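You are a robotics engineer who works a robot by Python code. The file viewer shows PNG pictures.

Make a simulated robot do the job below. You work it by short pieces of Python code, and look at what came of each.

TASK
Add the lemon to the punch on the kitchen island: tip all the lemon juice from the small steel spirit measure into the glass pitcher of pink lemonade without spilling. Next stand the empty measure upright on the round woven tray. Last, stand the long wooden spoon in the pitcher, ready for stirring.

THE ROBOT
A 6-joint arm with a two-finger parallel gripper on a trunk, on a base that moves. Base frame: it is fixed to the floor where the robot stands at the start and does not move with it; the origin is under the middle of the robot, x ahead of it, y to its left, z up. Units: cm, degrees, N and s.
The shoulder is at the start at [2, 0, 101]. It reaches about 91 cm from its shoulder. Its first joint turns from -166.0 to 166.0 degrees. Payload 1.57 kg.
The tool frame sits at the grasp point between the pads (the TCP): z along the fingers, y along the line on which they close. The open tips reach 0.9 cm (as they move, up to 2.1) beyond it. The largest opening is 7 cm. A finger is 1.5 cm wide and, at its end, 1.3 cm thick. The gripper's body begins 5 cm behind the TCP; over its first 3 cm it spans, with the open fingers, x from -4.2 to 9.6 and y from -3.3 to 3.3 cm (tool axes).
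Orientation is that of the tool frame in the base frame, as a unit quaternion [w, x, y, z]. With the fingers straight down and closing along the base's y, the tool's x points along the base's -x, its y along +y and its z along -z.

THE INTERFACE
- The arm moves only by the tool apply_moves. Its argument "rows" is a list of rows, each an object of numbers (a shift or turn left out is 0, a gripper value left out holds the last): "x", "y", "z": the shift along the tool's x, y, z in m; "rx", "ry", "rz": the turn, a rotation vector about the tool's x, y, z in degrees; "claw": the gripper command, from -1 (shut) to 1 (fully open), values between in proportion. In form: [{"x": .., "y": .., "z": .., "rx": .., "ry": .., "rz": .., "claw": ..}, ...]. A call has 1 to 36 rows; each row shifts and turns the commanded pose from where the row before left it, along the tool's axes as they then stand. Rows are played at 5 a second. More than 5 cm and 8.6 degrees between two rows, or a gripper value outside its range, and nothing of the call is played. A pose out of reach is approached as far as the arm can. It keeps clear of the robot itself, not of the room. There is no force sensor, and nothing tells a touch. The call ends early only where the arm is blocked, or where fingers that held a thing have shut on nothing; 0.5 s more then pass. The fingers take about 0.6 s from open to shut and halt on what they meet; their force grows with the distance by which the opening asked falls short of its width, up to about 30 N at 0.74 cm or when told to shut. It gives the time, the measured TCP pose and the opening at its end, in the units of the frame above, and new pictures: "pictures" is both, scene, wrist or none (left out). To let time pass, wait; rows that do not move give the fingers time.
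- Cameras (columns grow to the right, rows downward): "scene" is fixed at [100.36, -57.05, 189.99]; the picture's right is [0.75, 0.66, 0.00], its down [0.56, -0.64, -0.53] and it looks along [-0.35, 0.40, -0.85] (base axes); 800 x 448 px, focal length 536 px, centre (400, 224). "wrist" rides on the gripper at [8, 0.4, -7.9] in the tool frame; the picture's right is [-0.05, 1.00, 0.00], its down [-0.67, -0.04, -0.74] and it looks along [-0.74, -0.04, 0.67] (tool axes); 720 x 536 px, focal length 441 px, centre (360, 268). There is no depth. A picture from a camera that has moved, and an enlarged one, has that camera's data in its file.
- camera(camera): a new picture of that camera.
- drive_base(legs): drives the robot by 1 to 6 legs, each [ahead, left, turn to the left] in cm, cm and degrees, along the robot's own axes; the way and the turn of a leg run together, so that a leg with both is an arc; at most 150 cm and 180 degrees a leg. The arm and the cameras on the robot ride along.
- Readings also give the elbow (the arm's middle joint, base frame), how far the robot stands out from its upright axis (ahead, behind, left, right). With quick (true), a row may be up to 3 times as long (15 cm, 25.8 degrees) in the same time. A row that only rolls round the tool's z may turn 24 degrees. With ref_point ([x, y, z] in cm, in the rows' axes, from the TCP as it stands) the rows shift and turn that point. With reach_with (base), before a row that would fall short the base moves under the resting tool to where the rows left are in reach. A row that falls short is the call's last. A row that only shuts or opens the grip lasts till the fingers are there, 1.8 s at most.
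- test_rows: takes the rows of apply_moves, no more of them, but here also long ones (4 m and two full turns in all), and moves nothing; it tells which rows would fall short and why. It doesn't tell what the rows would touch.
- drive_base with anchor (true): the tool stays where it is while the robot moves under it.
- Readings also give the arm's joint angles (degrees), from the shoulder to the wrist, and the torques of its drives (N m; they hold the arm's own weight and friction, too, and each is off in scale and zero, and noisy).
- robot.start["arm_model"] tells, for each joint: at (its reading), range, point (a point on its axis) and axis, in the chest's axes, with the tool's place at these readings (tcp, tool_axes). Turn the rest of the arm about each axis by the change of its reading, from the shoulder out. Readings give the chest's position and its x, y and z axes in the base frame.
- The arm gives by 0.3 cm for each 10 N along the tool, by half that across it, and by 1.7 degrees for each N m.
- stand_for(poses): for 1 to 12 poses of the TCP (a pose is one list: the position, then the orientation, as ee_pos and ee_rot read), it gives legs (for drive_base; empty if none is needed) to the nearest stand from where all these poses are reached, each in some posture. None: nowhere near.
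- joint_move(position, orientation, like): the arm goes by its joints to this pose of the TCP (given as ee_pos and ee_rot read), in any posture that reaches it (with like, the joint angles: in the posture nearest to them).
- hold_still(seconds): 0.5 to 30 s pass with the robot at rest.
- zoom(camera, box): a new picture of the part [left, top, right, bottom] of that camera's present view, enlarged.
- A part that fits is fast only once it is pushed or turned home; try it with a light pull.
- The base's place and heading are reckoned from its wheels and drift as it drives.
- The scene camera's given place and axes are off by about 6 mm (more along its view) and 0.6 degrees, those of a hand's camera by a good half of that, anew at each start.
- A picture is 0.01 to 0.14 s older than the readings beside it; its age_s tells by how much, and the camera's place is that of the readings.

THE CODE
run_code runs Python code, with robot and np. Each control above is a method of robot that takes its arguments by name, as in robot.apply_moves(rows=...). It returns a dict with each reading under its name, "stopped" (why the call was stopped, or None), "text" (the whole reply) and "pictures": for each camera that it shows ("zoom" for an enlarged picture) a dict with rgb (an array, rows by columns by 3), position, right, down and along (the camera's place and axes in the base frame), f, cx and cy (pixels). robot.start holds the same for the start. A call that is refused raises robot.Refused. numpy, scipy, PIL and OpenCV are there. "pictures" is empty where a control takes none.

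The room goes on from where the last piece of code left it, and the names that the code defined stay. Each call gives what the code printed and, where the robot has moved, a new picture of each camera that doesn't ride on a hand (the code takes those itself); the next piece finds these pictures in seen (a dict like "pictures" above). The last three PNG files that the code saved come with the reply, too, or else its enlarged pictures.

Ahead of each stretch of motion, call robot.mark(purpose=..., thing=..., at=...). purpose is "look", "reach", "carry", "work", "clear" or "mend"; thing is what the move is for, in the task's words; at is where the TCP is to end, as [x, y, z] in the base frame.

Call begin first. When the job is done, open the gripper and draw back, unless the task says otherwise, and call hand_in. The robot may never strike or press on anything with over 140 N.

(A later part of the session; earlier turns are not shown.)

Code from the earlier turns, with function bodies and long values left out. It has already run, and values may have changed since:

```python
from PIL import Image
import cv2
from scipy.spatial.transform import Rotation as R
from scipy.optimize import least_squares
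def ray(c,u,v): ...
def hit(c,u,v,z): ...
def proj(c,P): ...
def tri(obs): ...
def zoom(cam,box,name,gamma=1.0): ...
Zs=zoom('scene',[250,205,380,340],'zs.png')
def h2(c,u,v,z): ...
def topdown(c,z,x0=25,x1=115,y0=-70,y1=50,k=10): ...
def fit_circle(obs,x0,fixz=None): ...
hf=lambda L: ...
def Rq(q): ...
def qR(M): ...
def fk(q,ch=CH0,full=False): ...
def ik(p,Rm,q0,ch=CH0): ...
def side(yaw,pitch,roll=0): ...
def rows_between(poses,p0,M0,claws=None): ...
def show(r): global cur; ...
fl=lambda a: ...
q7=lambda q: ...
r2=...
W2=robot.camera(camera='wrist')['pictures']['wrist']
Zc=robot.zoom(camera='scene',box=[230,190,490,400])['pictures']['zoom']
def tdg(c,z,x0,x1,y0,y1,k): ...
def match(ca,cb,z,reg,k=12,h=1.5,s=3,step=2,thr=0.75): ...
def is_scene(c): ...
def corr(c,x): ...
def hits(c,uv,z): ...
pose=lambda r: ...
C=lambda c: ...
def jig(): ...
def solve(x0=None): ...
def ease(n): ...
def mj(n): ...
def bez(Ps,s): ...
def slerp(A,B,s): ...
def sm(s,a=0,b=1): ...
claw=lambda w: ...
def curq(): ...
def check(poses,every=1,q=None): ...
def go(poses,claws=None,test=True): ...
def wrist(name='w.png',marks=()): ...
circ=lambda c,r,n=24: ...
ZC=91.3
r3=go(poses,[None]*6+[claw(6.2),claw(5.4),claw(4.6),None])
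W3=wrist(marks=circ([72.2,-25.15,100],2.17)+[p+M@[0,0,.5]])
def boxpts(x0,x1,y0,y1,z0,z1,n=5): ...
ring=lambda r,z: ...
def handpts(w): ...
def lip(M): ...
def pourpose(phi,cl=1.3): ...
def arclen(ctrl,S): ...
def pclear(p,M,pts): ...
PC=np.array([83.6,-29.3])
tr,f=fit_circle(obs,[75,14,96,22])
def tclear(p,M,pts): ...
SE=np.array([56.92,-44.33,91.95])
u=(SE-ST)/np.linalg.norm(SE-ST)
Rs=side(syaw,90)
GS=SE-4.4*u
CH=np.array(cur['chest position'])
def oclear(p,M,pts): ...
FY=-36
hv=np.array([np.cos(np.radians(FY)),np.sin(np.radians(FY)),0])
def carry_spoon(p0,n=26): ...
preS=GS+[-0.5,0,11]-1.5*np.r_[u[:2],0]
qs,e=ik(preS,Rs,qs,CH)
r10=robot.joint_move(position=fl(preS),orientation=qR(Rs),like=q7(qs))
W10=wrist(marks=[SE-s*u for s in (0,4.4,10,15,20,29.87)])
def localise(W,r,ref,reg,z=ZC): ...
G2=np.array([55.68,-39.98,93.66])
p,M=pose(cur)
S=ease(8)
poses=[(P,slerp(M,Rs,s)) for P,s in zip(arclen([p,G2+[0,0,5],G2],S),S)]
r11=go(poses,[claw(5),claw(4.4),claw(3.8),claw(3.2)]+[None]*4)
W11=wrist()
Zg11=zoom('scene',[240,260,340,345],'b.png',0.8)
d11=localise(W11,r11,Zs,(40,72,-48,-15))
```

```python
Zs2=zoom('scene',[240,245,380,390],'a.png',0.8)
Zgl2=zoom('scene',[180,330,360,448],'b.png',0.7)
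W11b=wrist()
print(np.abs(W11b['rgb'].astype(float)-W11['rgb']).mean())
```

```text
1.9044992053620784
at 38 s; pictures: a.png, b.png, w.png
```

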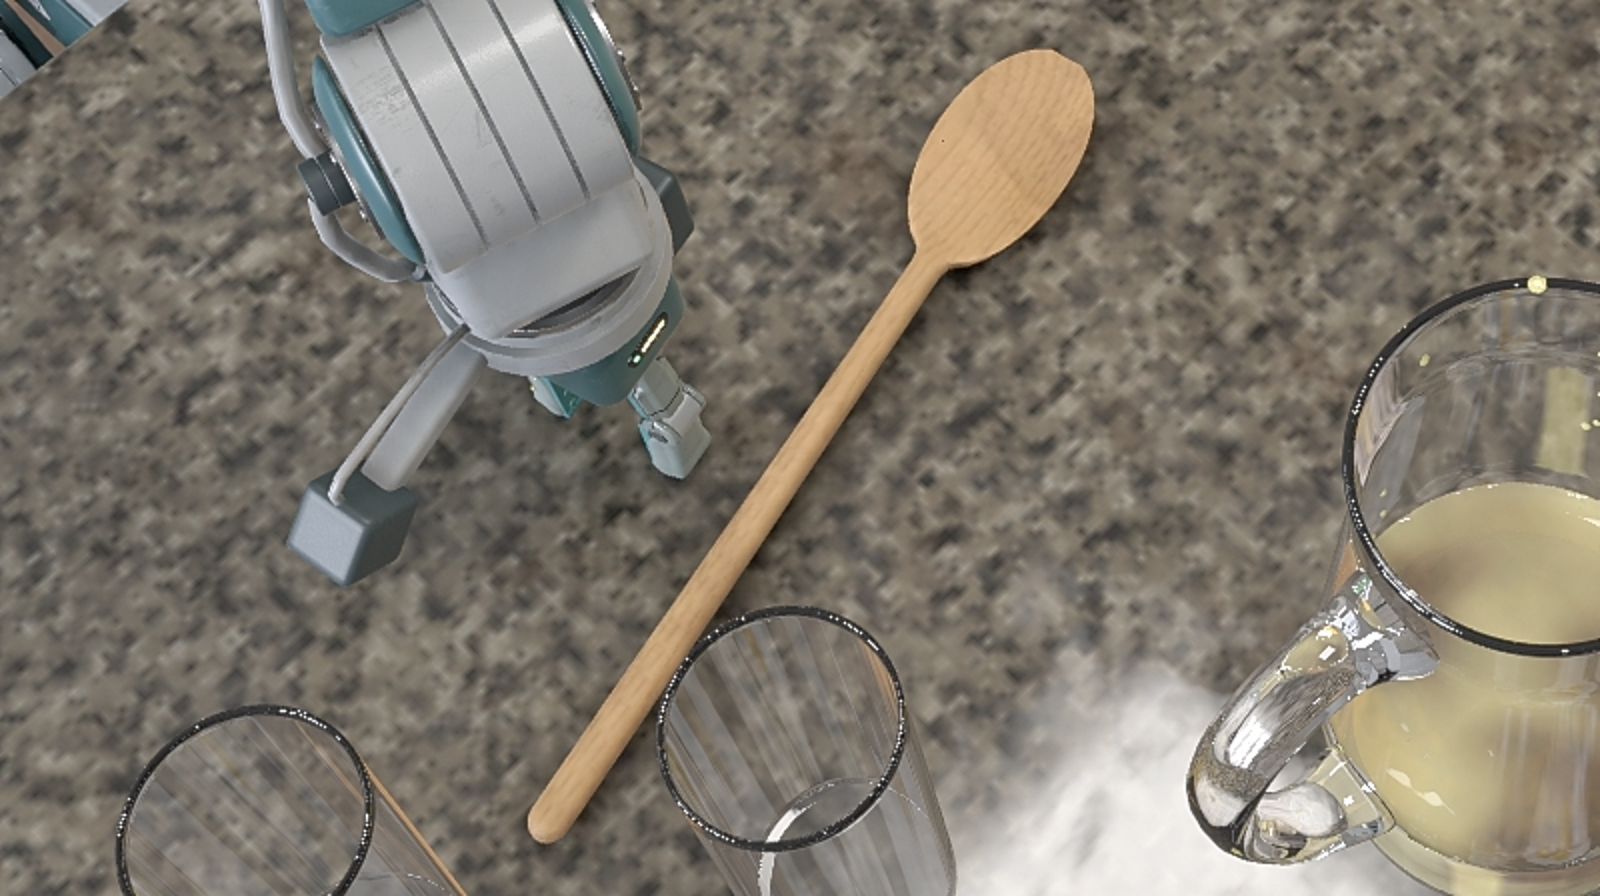

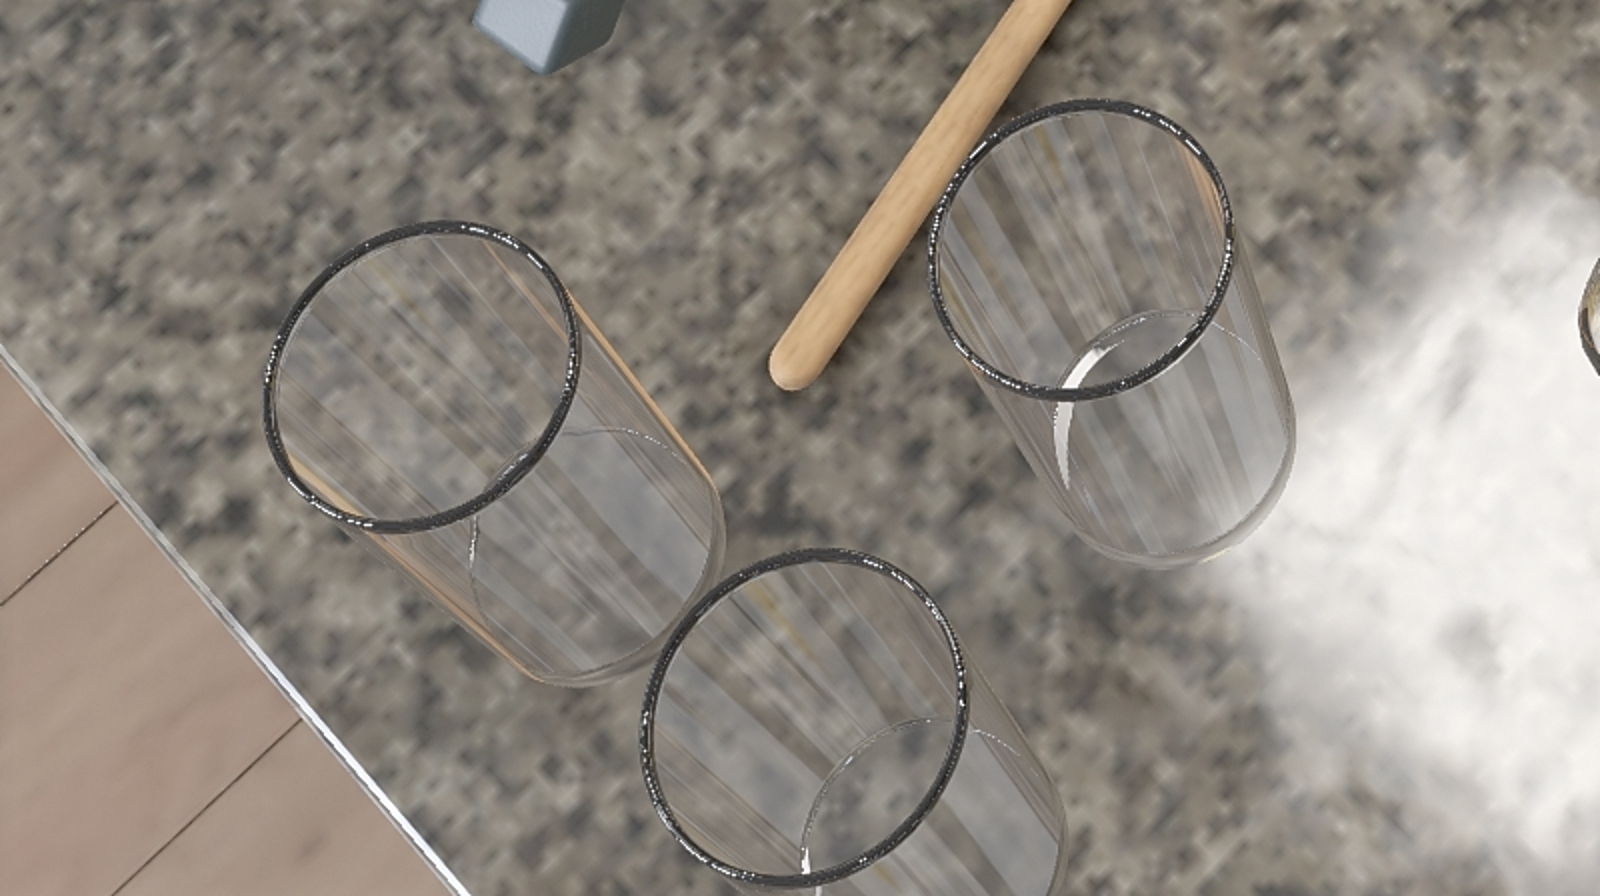

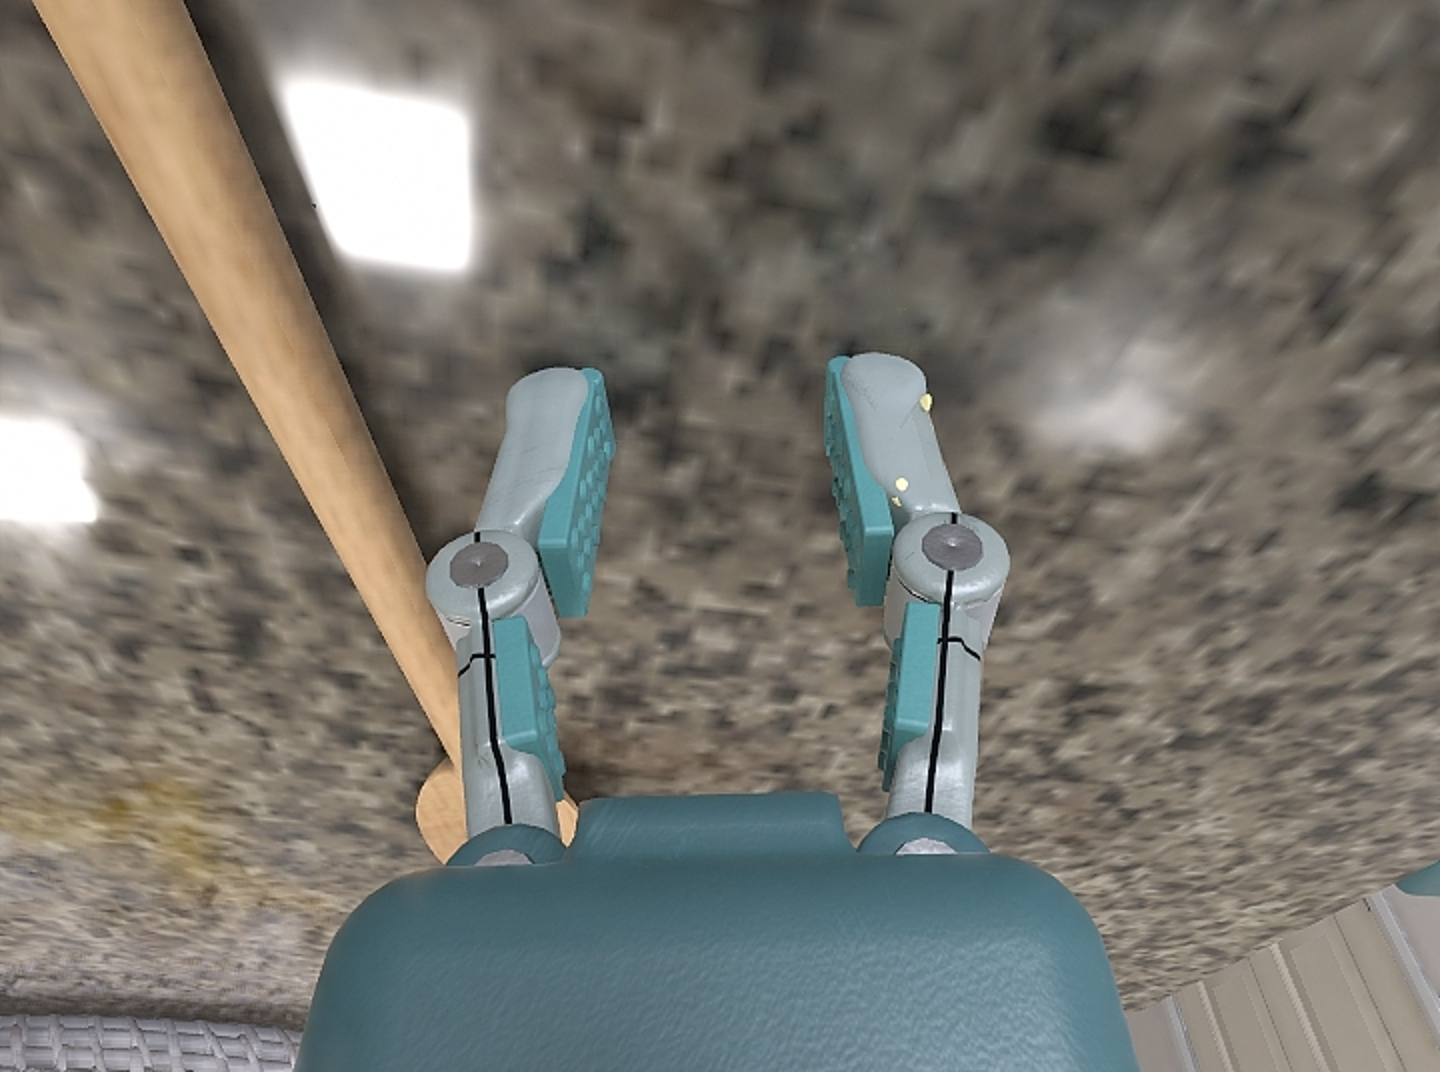

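```python
SE2=h2(C(Zs2),539,839,91.95);ST2=h2(C(Zs2),1068,55,92.45);u=(SE2-ST2)/np.linalg.norm(SE2-ST2)
print(SE2,ST2,np.linalg.norm(SE2-ST2),'moved',SE2-SE)
hw=[h2(C(W11b),a,b,92.0) for a,b in [(110,2),(255,300),(408,620)]];print('wrist',hw)
syaw=np.degrees(np.arctan2(u[1],u[0]));print(syaw,np.degrees(np.arctan2(*(hw[0]-hw[2])[1::-1])))
GL=[h2(C(Zgl2),a,b,106)[:2] for a,b in [(422,378),(1082,250),(805,718)]];print(GL,h2(C(Zgl2),595,556,91.6),h2(C(Zgl2),1172,440,91.6),np.linalg.norm(h2(C(Zgl2),927,250,106)-h2(C(Zgl2),1237,250,106))/2)
ca_=np.array([-.74,-.04,.67]);cd_=np.array([-.67,-.04,-.74]);cr_=np.array([-.05,1,0])
CAM=np.array([8,.4,-7.9])+boxpts(-1.3,1.3,-1.3,1.3,-2.6,0)@np.array([cr_,cd_,ca_])
def handpts(w): return np.vstack([boxpts(-.78,.78,-w/2-1.4,w/2+1.4,-1,2.1),boxpts(-.9,.9,-w/2-1.8,w/2+1.8,-5,-.6,7),boxpts(-2.4,2.4,-3.3,3.3,-8,-5),boxpts(-4.2,-2,-2,2,-9,-5.5),ring(4.2,-7.5),ring(4.2,-9),ring(4.2,-11),ring(5,-13),ring(5.5,-16),ring(6,-19),CAM])
p,M=pose(cur);im=np.array(Image.fromarray(Zg11['rgb']).resize((1600,896),Image.BICUBIC))
for P in handpts(3.2)@M.T+p+d11[:3]:
    a=proj(C(Zg11),P)*2;cv2.circle(im,(int(a[0]),int(a[1])),2,(255,0,0),-1)
Image.fromarray(im).save('a.png')
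def oclear(p,M,pts):
    A=pts@M.T+p;o={}
    for n,c,r_,zt in [('g1',GL[0],3.35,106.3),('g2',GL[1],3.35,106.3),('g3',GL[2],3.35,106.3),('pit',PC,5.05,112.25),('pitbody',PC,5.8,108),('tray',tr[:2],23.3,96)]:
        dr=np.linalg.norm(A[:,:2]-c,axis=1)-r_;dz=A[:,2]-zt
        o[n]=np.where((dr>0)&(dz>0),np.hypot(dr,dz),np.maximum(dr,dz)).min()
    o['counter']=A[:,2].min()-ZC
    return {k:float(round(v,1)) for k,v in o.items()}
for tilt,dist in [(15,6),(18,5.7),(20,5.5),(20,6),(24,5)]:
    M=side(syaw,90-tilt);H=SE2-dist*u;depth=2.05-(H[2]-ZC-0.08-0.72*np.sin(np.radians(tilt)))/np.cos(np.radians(tilt));G=H-depth*M[:,2]
    tipT=M.T@(ST2-G);Mf=side(FY,-tilt-19.5);Pf=np.r_[PC,92.1]+3.3*hv-Mf@tipT
    print(tilt,dist,round(depth,2),G,oclear(G,M,handpts(3.2)));print('   final',Pf,oclear(Pf,Mf,handpts(3.2)),ik(Pf,Mf,[-6,48,69,-134,62,-42],CH))
```

```text
[ 63.9  -50.64  91.95] [ 58.06 -21.42  92.45] 29.79873638013313 moved [ 6.98 -6.31  0.  ]
wrist [array([ 62.3 , -44.13,  92.  ]), array([ 61.68, -40.89,  92.  ]), array([ 60.48, -34.42,  92.  ])]
-78.70313578789631 -79.38024679973036
[array([ 63.38, -56.19]), array([ 71.81, -45.59]), array([ 74.34, -55.67])] [ 63.37 -56.18  91.6 ] [ 71.82 -45.52  91.6 ] 3.2304897699456987
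15 6 1.55 [ 62.64 -44.36  93.55] {'g1': 0.3, 'g2': 2.4, 'g3': 6.6, 'pit': 13.2, 'pitbody': 12.9, 'tray': 32.1, 'counter': 0.0}
   final [ 79.12 -26.04 113.79] {'g1': 28.0, 'g2': 15.6, 'g3': 24.4, 'pit': 0.7, 'pitbody': 1.9, 'tray': 8.5, 'counter': 6.8} (array([  -4.66,   56.86,   63.3 , -146.24,   75.13,  -35.66]), 4.440420619865371e-14)
18 5.7 1.58 [ 62.69 -44.57  93.55] {'g1': 0.6, 'g2': 2.4, 'g3': 6.8, 'pit': 13.0, 'pitbody': 12.7, 'tray': 31.3, 'counter': 0.0}
   final [ 79.05 -26.   113.98] {'g1': 28.0, 'g2': 15.6, 'g3': 24.5, 'pit': 0.8, 'pitbody': 1.6, 'tray': 8.3, 'counter': 6.4} (array([  -4.37,   58.09,   61.91, -148.21,   77.31,  -35.1 ]), 2.512032735580335e-14)
20 5.5 1.61 [ 62.71 -44.71  93.55] {'g1': 0.9, 'g2': 2.4, 'g3': 6.9, 'pit': 12.9, 'pitbody': 12.5, 'tray': 30.8, 'counter': 0.0}
   final [ 79.02 -25.97 114.12] {'g1': 28.0, 'g2': 15.5, 'g3': 24.6, 'pit': 0.9, 'pitbody': 1.4, 'tray': 8.3, 'counter': 6.1} (array([  -4.16,   58.95,   60.87, -149.49,   78.71,  -34.8 ]), 5.5807299093835394e-14)
20 6 1.6 [ 62.62 -44.22  93.55] {'g1': 1.4, 'g2': 2.6, 'g3': 7.2, 'pit': 12.8, 'pitbody': 12.4, 'tray': 30.4, 'counter': 0.0}
   final [ 79.15 -26.07 113.65] {'g1': 27.9, 'g2': 15.4, 'g3': 24.4, 'pit': 0.5, 'pitbody': 1.3, 'tray': 8.1, 'counter': 5.6} (array([  -4.07,   59.59,   60.4 , -149.57,   78.82,  -34.64]), 2.996086318915872e-14)
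24 5 1.65 [ 62.79 -45.08  93.55] {'g1': 1.4, 'g2': 2.3, 'g3': 7.2, 'pit': 12.8, 'pitbody': 12.3, 'tray': 29.9, 'counter': 0.0}
   final [ 78.92 -25.9  114.47] {'g1': 27.9, 'g2': 15.5, 'g3': 24.7, 'pit': 1.3, 'pitbody': 1.1, 'tray': 8.3, 'counter': 5.7} (array([  -3.74,   60.64,   58.6 , -152.01,   81.31,  -34.36]), 2.9670137463650967e-14)
at 38 s; pictures: a.png
```

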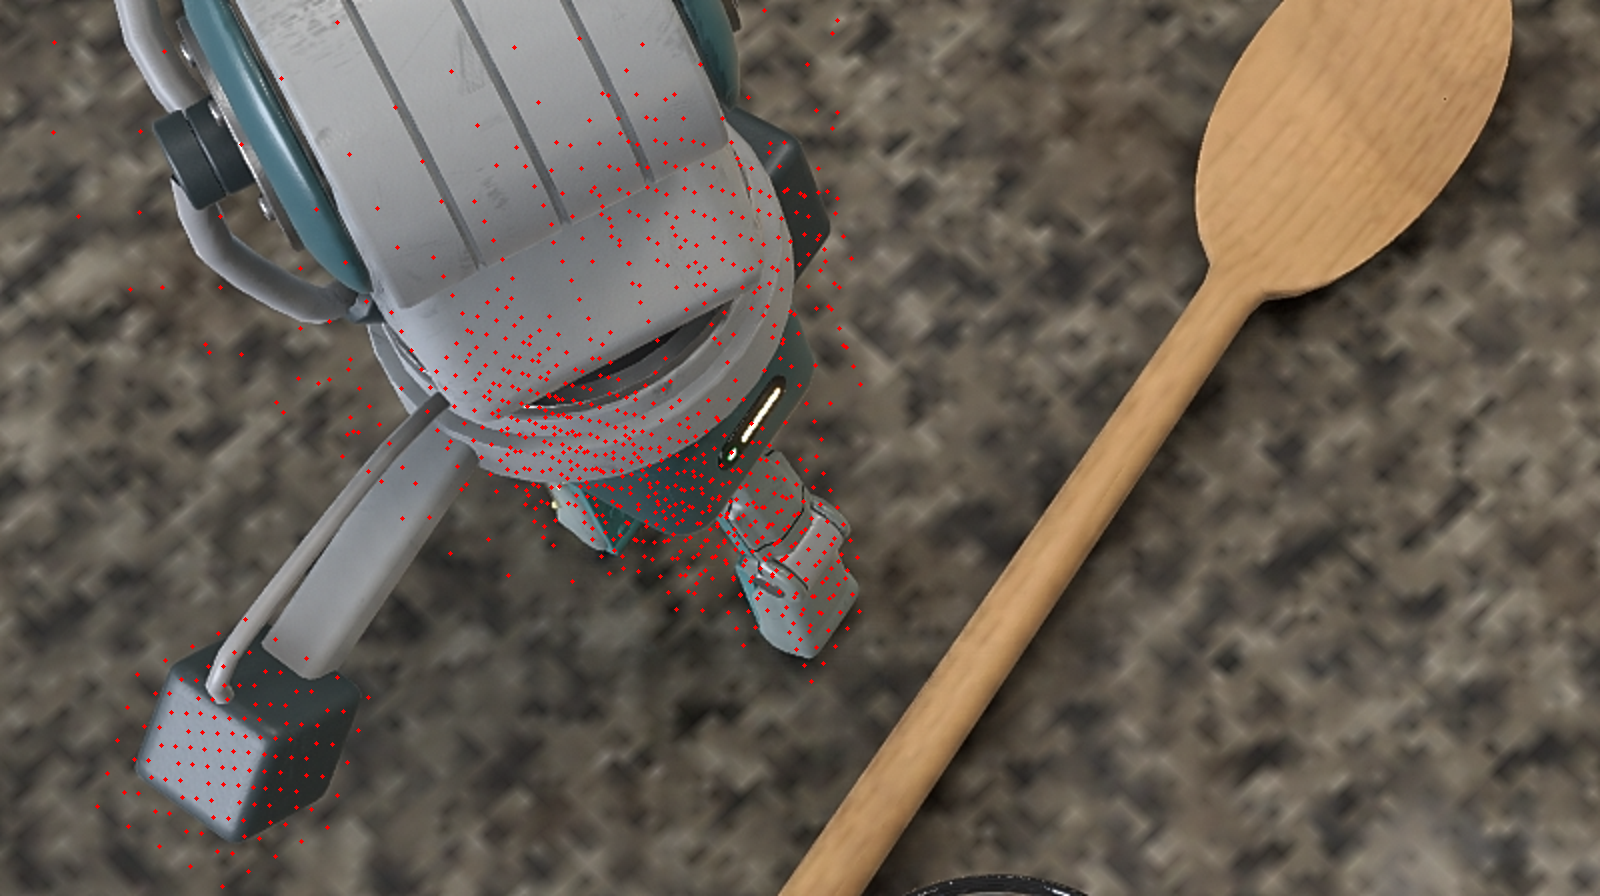

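```python
TILT=24;syaw=-78.9;Rs=side(syaw,90-TILT);H=SE2-5.3*u;G3m=H-1.65*Rs[:,2];G3=G3m-np.array([0.27,-0.2,0.0])
p,M=pose(cur);S=ease(11)
poses=[(P,slerp(M,Rs,sm(s,-.08,.72))) for P,s in zip(arclen([p,p+[0,0,5],G3+[-0.3,1.5,5.5],G3],S),S)]
for pp,MM in poses: print(pp,oclear(pp+d11[:3],MM,handpts(3.2)))
mx=max(np.linalg.norm([r['rx'],r['ry'],r['rz']]) for r in rows_between(poses,p,M));print(mx);check(poses,5)
if mx<8.6 and min(min(oclear(pp+d11[:3],MM,handpts(3.2))[k] for k in('g1','g2')) for pp,MM in poses)>1.4:
    robot.mark(purpose='mend',thing='long wooden spoon',at=fl(G3))
    r12=go(poses)
    W12=wrist()
    Zg12=zoom('scene',[210,270,350,400],'b.png',0.8)
    d12=localise(W12,r12,Zc,(48,80,-55,-20))
```

```text
[ 55.79 -39.98  93.85] {'g1': 3.9, 'g2': 8.5, 'g3': 12.9, 'pit': 18.6, 'pitbody': 18.5, 'tray': 32.2, 'counter': 0.4}
[ 55.87 -40.02  94.59] {'g1': 4.0, 'g2': 8.7, 'g3': 12.9, 'pit': 18.5, 'pitbody': 18.4, 'tray': 32.2, 'counter': 1.1}
[ 56.24 -40.21  95.68] {'g1': 4.1, 'g2': 9.0, 'g3': 12.8, 'pit': 18.2, 'pitbody': 18.2, 'tray': 32.1, 'counter': 2.2}
[ 57.11 -40.66  96.79] {'g1': 4.3, 'g2': 8.3, 'g3': 12.4, 'pit': 17.4, 'pitbody': 17.5, 'tray': 32.0, 'counter': 3.3}
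[ 58.48 -41.42  97.45] {'g1': 4.8, 'g2': 7.1, 'g3': 11.8, 'pit': 16.2, 'pitbody': 16.4, 'tray': 31.8, 'counter': 3.9}
[ 60.   -42.33  97.38] {'g1': 4.8, 'g2': 5.3, 'g3': 10.9, 'pit': 14.8, 'pitbody': 14.9, 'tray': 30.9, 'counter': 3.8}
[ 61.25 -43.2   96.62] {'g1': 4.0, 'g2': 3.9, 'g3': 9.6, 'pit': 13.6, 'pitbody': 13.7, 'tray': 30.2, 'counter': 3.1}
[ 62.01 -43.87  95.52] {'g1': 2.9, 'g2': 3.0, 'g3': 8.3, 'pit': 13.0, 'pitbody': 13.0, 'tray': 30.1, 'counter': 2.0}
[ 62.34 -44.29  94.49] {'g1': 2.0, 'g2': 2.6, 'g3': 7.7, 'pit': 12.8, 'pitbody': 12.5, 'tray': 29.8, 'counter': 0.9}
[ 62.44 -44.52  93.79] {'g1': 1.7, 'g2': 2.5, 'g3': 7.5, 'pit': 12.8, 'pitbody': 12.3, 'tray': 29.7, 'counter': 0.2}
[ 62.46 -44.58  93.55] {'g1': 1.7, 'g2': 2.4, 'g3': 7.5, 'pit': 12.8, 'pitbody': 12.3, 'tray': 29.7, 'counter': -0.0}
5.985761313803689
0 [ 55.79 -39.98  93.85] [  18.   36.   85.   -1.   59. -119.] dq 1.1 e 0.0
5 [ 60.   -42.33  97.38] [  13.   37.   79.  -24.   57. -102.] dq 5.8 e 0.0
10 [ 62.46 -44.58  93.55] [  14.   44.   74.  -27.   55. -101.] dq 0.2 e 0.0
stopped None t 40.8 pos [62.47, -44.49, 93.56] w 3.17 q [13.8, 43.7, 0.0, 74.0, -26.4, 54.8, -101.1] base [-0.43, -22.31, 0.0]
tau [0.71, -17.58, -0.75, -6.09, -0.64, -0.59, 0.0]
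err [0.01 0.09 0.01] [0.36 0.09 0.09]
matches 16 of 16 shift [0.17 0.23] [0.12 0.07]
true-minus-read [ 0.14  0.09  0.15  0.11 -0.05 -0.14] rms 0.31
at 41 s; pictures: scene, w.png, b.png
```

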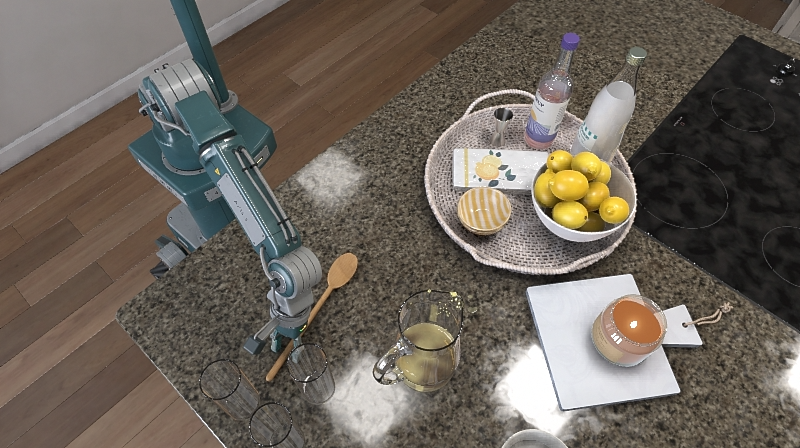

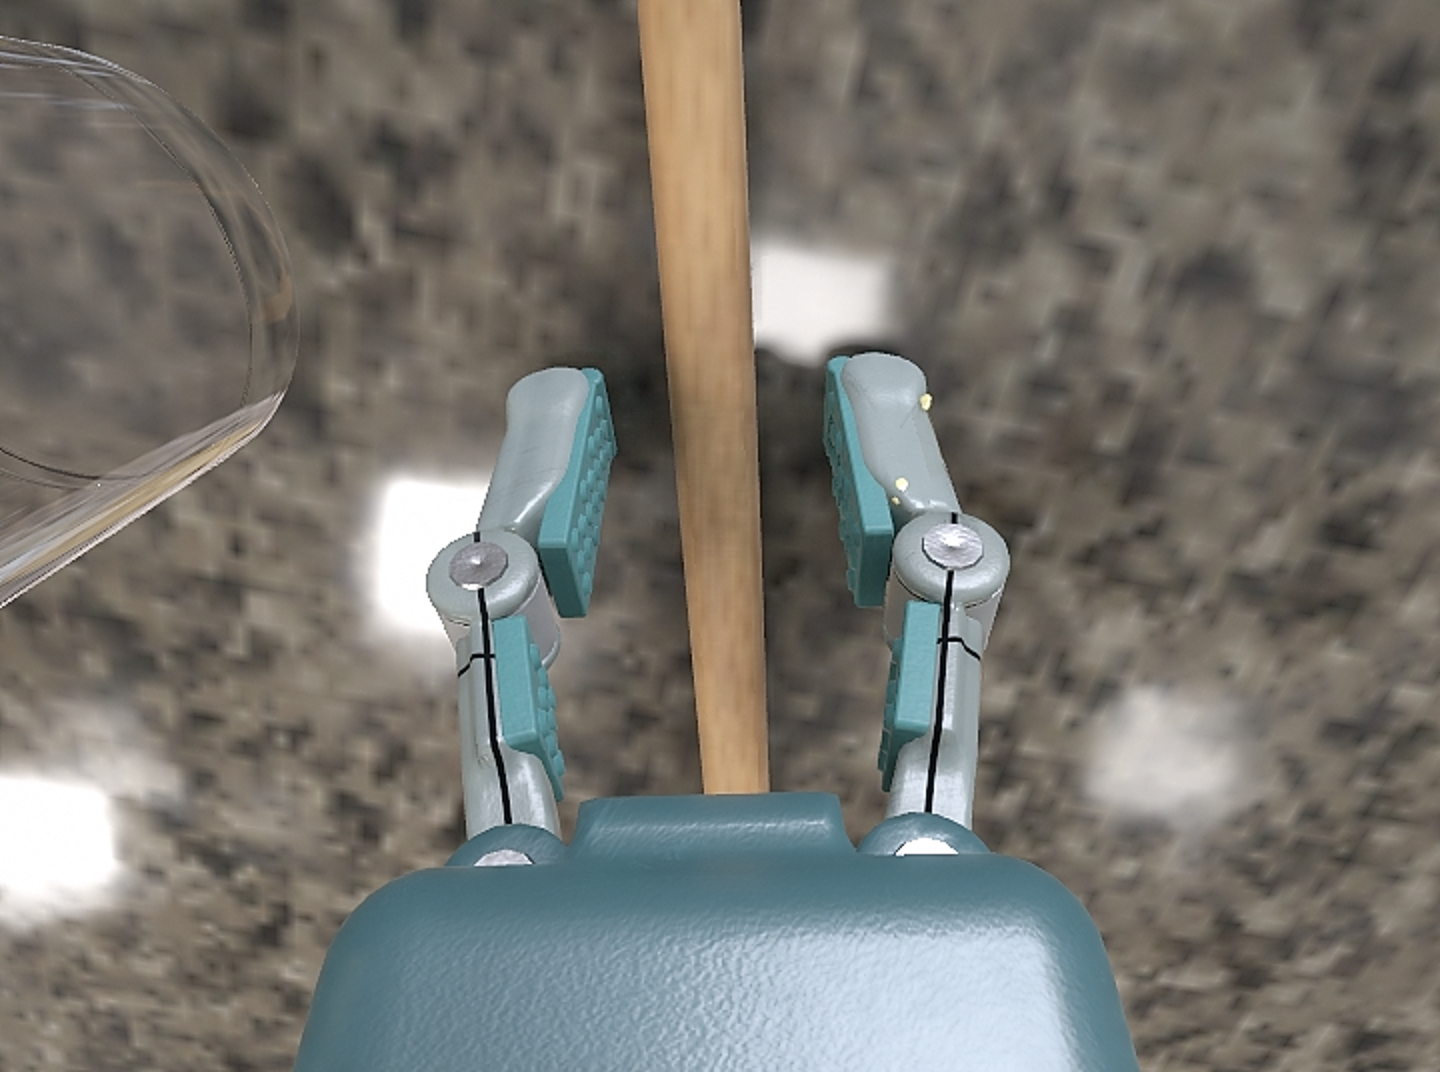

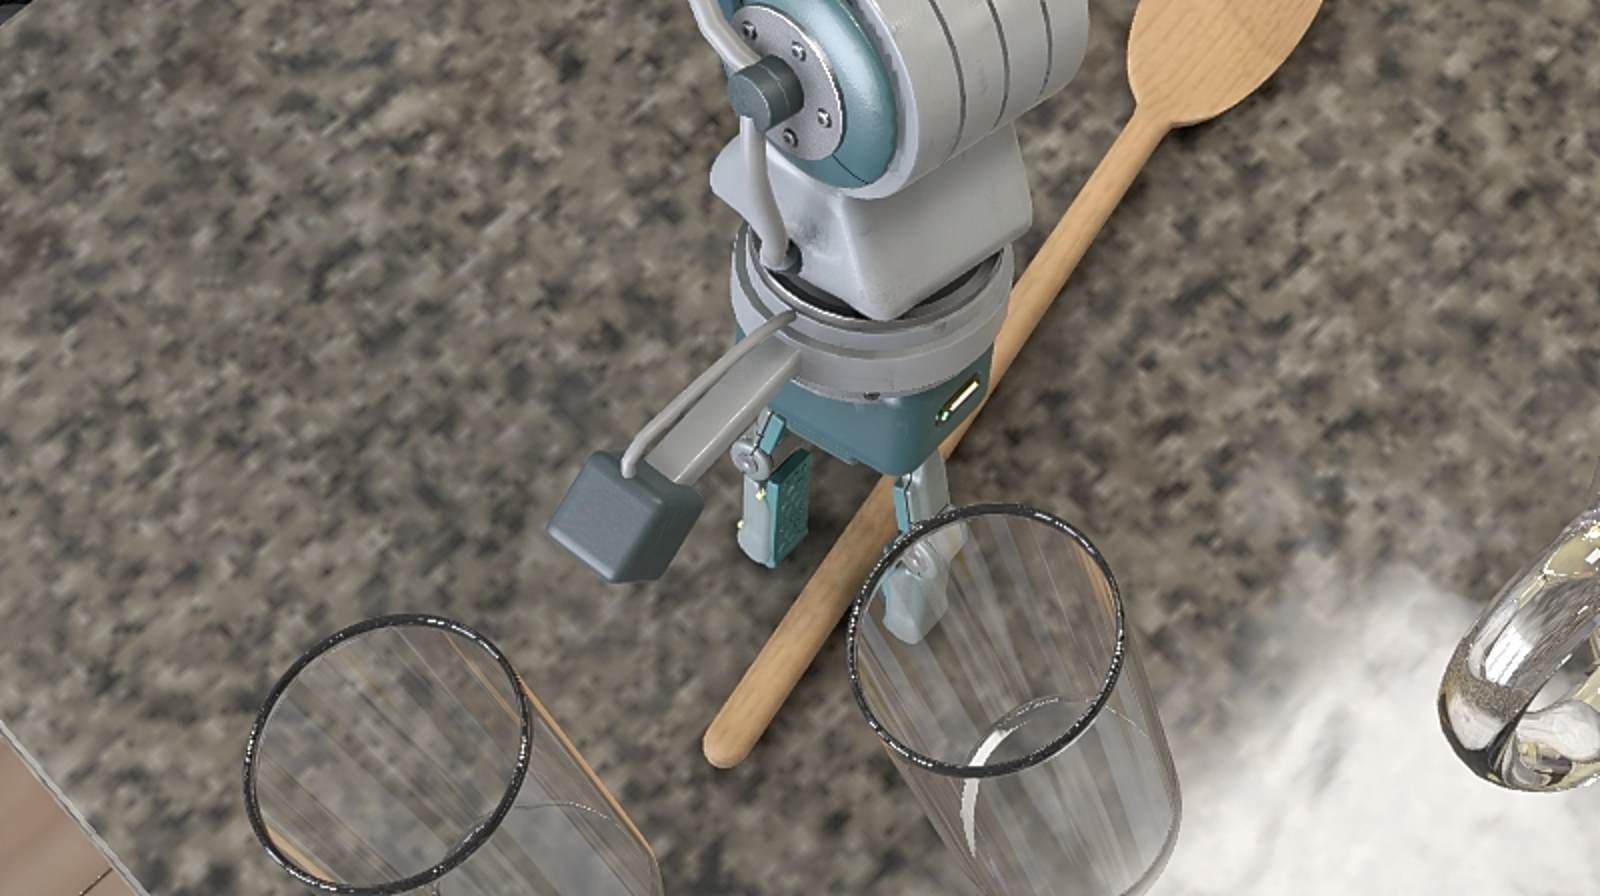

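```python
p,M=pose(cur);pg=p+[0,0,-0.2]
robot.mark(purpose='reach',thing='long wooden spoon',at=fl(pg))
r13=go([(pg,M)]*2,[claw(2.0),-1])
W13=wrist()
Zg13=zoom('scene',[240,245,380,390],'b.png',0.8)
d13=localise(W13,r13,Zc,(48,80,-55,-20))
```

```text
stopped None t 41.7 pos [62.27, -44.57, 93.61] w 1.23 q [13.7, 43.7, 0.0, 73.9, -26.8, 54.9, -100.3] base [-0.44, -22.31, 0.0]
tau [0.26, -15.08, -1.0, -5.07, -0.07, -0.61, -0.01]
err [-0.2  -0.08  0.25] [-0.31 -0.13 -0.48]
matches 18 of 18 shift [0.04 0.07] [0.06 0.04]
true-minus-read [ 0.02  0.01  0.07  0.08 -0.06 -0.09] rms 0.36
at 42 s; pictures: scene, w.png, b.png
```

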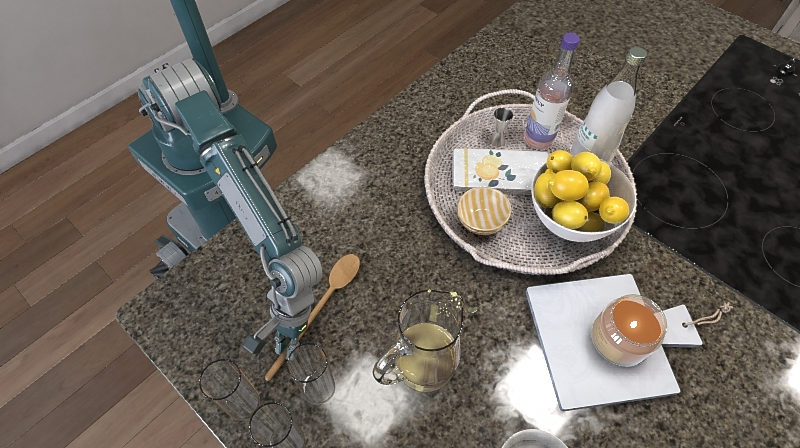

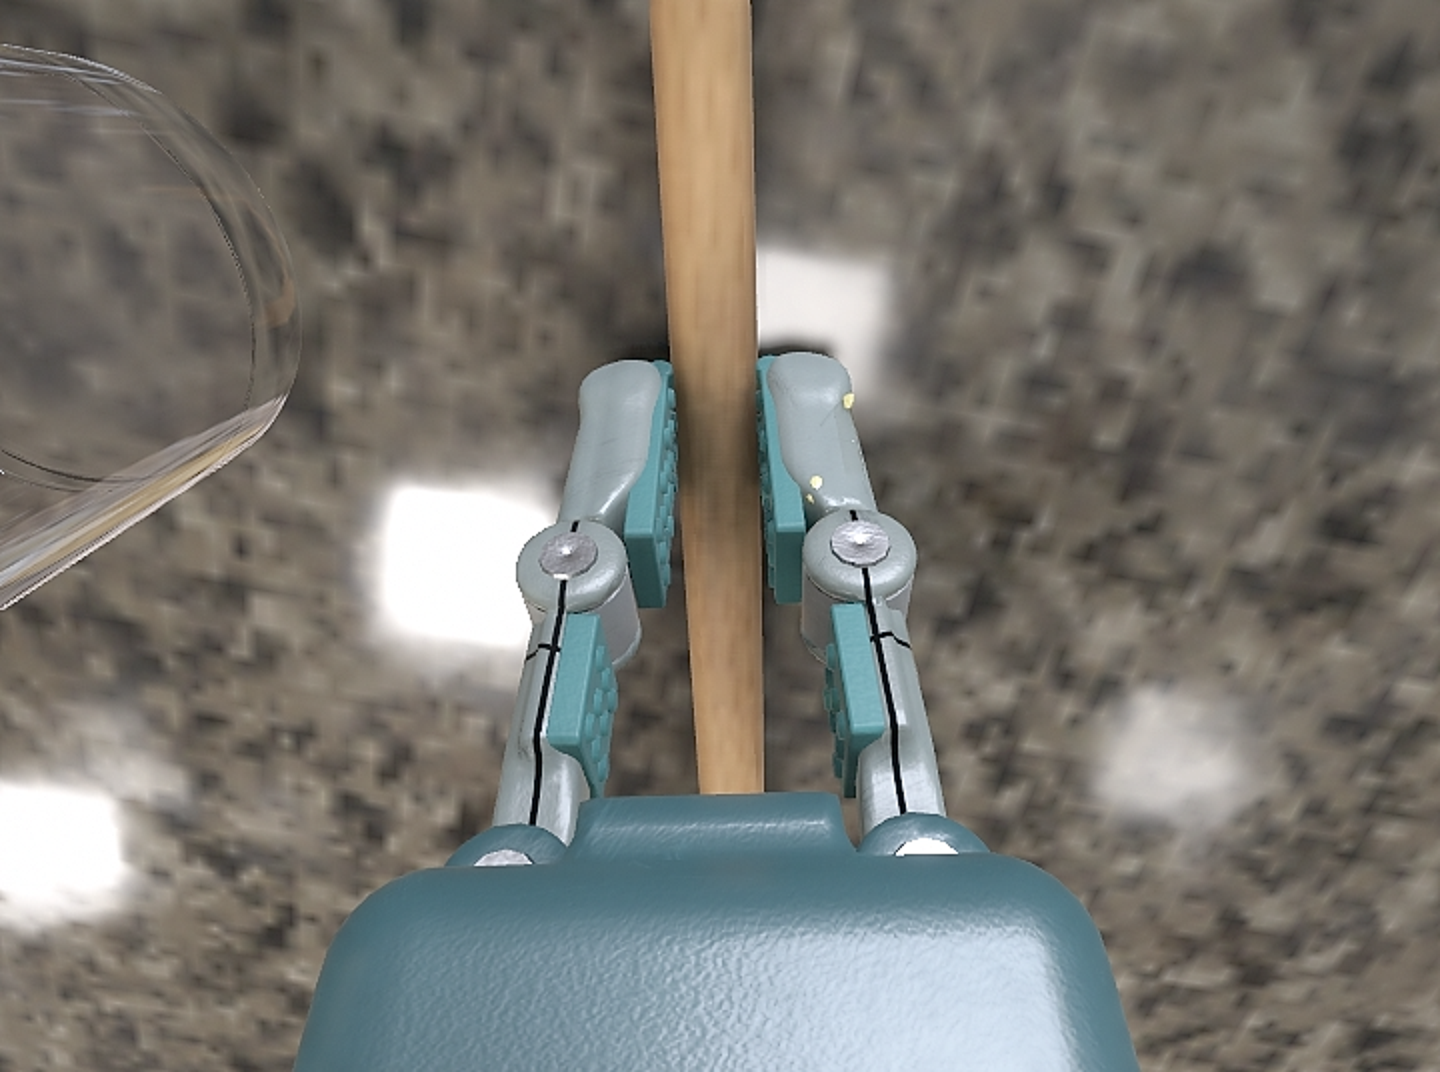

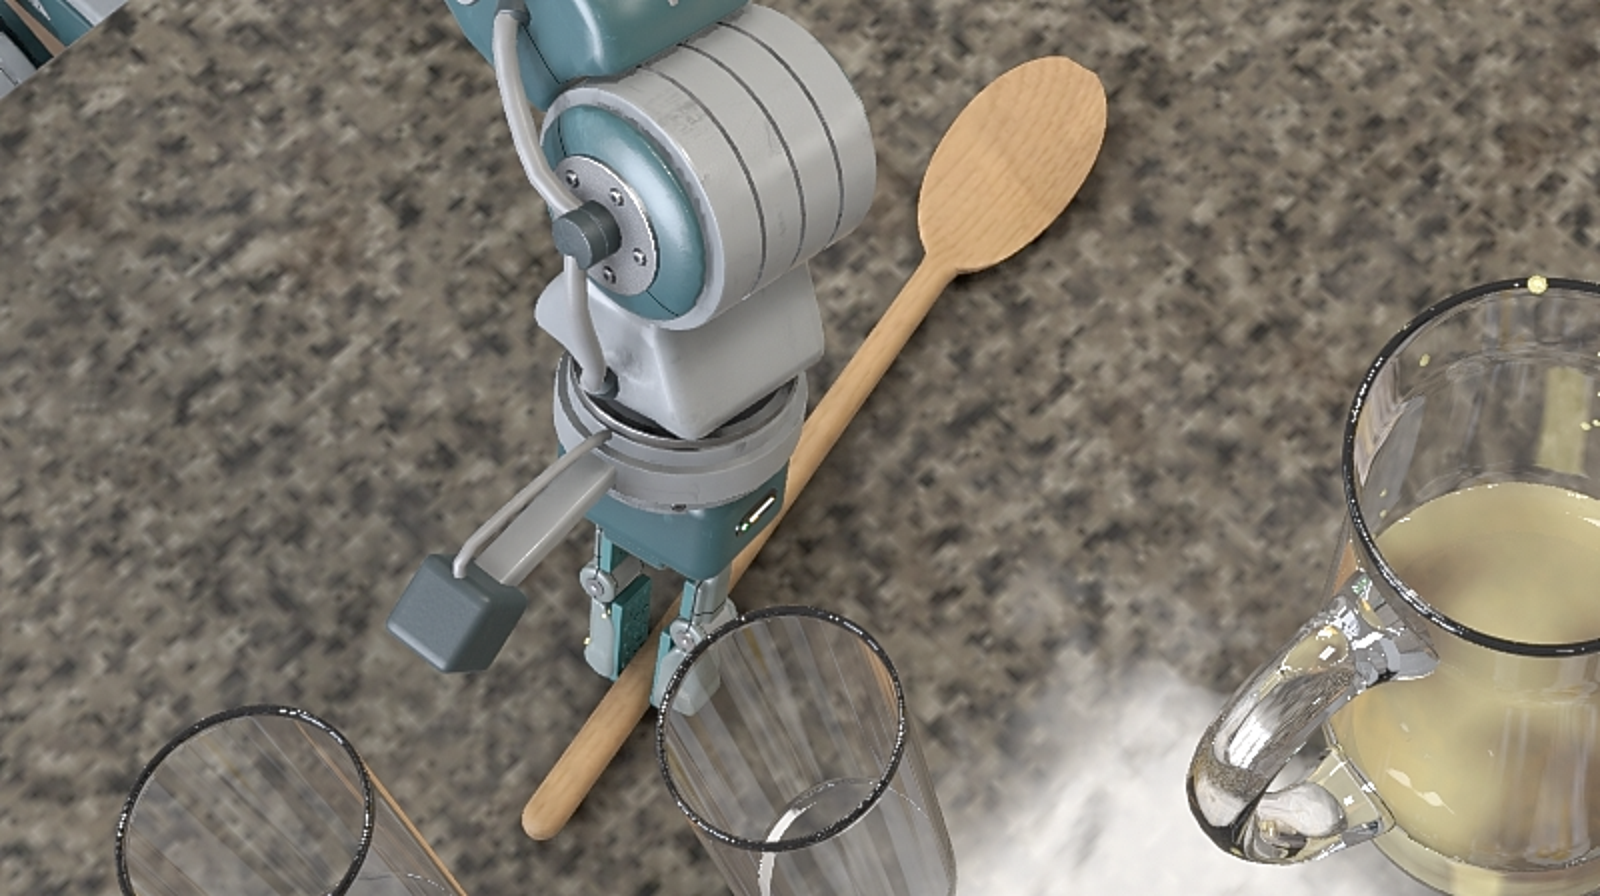

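```python
p13,M13=pose(r13);pt=p13+d13[:3]
SE3=h2(C(Zg13),533,835,91.95);ST3=h2(C(Zg13),1081,63,92.45);tipT=M13.T@(ST3-pt);endT=M13.T@(SE3-pt);print(tipT,endT)
ax=(endT-tipT)/np.linalg.norm(endT-tipT);ay=np.array([0,1.,0]);az=np.cross(ax,ay)
SP=np.array([tipT+s*ax+a*ay*(2.55*np.sqrt(max(0,1-((s-4.3)/4.3)**2)) if s<8.5 else .62)+b*az*(.62 if s>1 else .2) for s in np.r_[0,.3,np.arange(1,30,.5)] for a in(-1,0,1) for b in(-1,1)])
FY=-40;hv=np.array([np.cos(np.radians(FY)),np.sin(np.radians(FY)),0])
Mtop=side(FY,-24-14);Ptop=np.r_[PC,115.5]-0.8*hv-Mtop@tipT;print(Ptop,np.degrees(np.arccos((Mtop@ax)[2])))
L1=p13+[-1.2,2.5,9];ML=side(-78,61)
S=ease(7);poses=[(P,slerp(M13,ML,sm(s,.2,1))) for P,s in zip(arclen([p13,p13+[0,0.3,3],L1],S),S)]
for pp,MM in poses[::2]: print(oclear(pp,MM,np.vstack([SP,handpts(1.25)])))
robot.mark(purpose='carry',thing='long wooden spoon to the pitcher',at=fl(Ptop))
r14=go(poses)
W14=wrist()
def overlay(box,pts,name='b.png',d=np.zeros(3)):
    z=robot.zoom(camera='scene',box=box)['pictures']['zoom'];p,M=pose(cur)
    im=np.array(Image.fromarray((255*(z['rgb']/255.)**0.8).astype(np.uint8)).resize((1600,896),Image.BICUBIC))
    for P in pts@M.T+p+d:
        a=proj(C(z),P)*2;cv2.circle(im,(int(a[0]),int(a[1])),2,(255,0,0),-1)
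    Image.fromarray(im).save(name);return z
Zg14=overlay([220,190,390,370],SP[:110])
```

```text
[-21.95  -0.69  -8.4 ] [ 5.02 -0.22  4.13]
[ 77.26 -24.88 137.97] 13.117749914851913
{'g1': 2.0, 'g2': 3.1, 'g3': 8.0, 'pit': 13.1, 'pitbody': 12.6, 'tray': 18.0, 'counter': 0.4}
{'g1': 3.0, 'g2': 3.6, 'g3': 8.7, 'pit': 13.2, 'pitbody': 13.4, 'tray': 17.6, 'counter': 3.6}
{'g1': 4.1, 'g2': 4.9, 'g3': 9.7, 'pit': 14.2, 'pitbody': 14.4, 'tray': 17.2, 'counter': 6.1}
{'g1': 4.8, 'g2': 5.4, 'g3': 10.2, 'pit': 14.8, 'pitbody': 15.1, 'tray': 17.1, 'counter': 7.5}
stopped None t 43.6 pos [61.25, -42.05, 102.3] w 1.23 q [10.6, 35.3, 0.0, 75.5, -30.4, 61.0, -99.8] base [-0.43, -22.31, 0.0]
tau [0.21, -19.32, -0.9, -6.91, -0.9, -0.37, 0.04]
err [ 0.18  0.02 -0.31] [0.32 0.31 0.08]
at 44 s; pictures: scene, w.png, b.png
```

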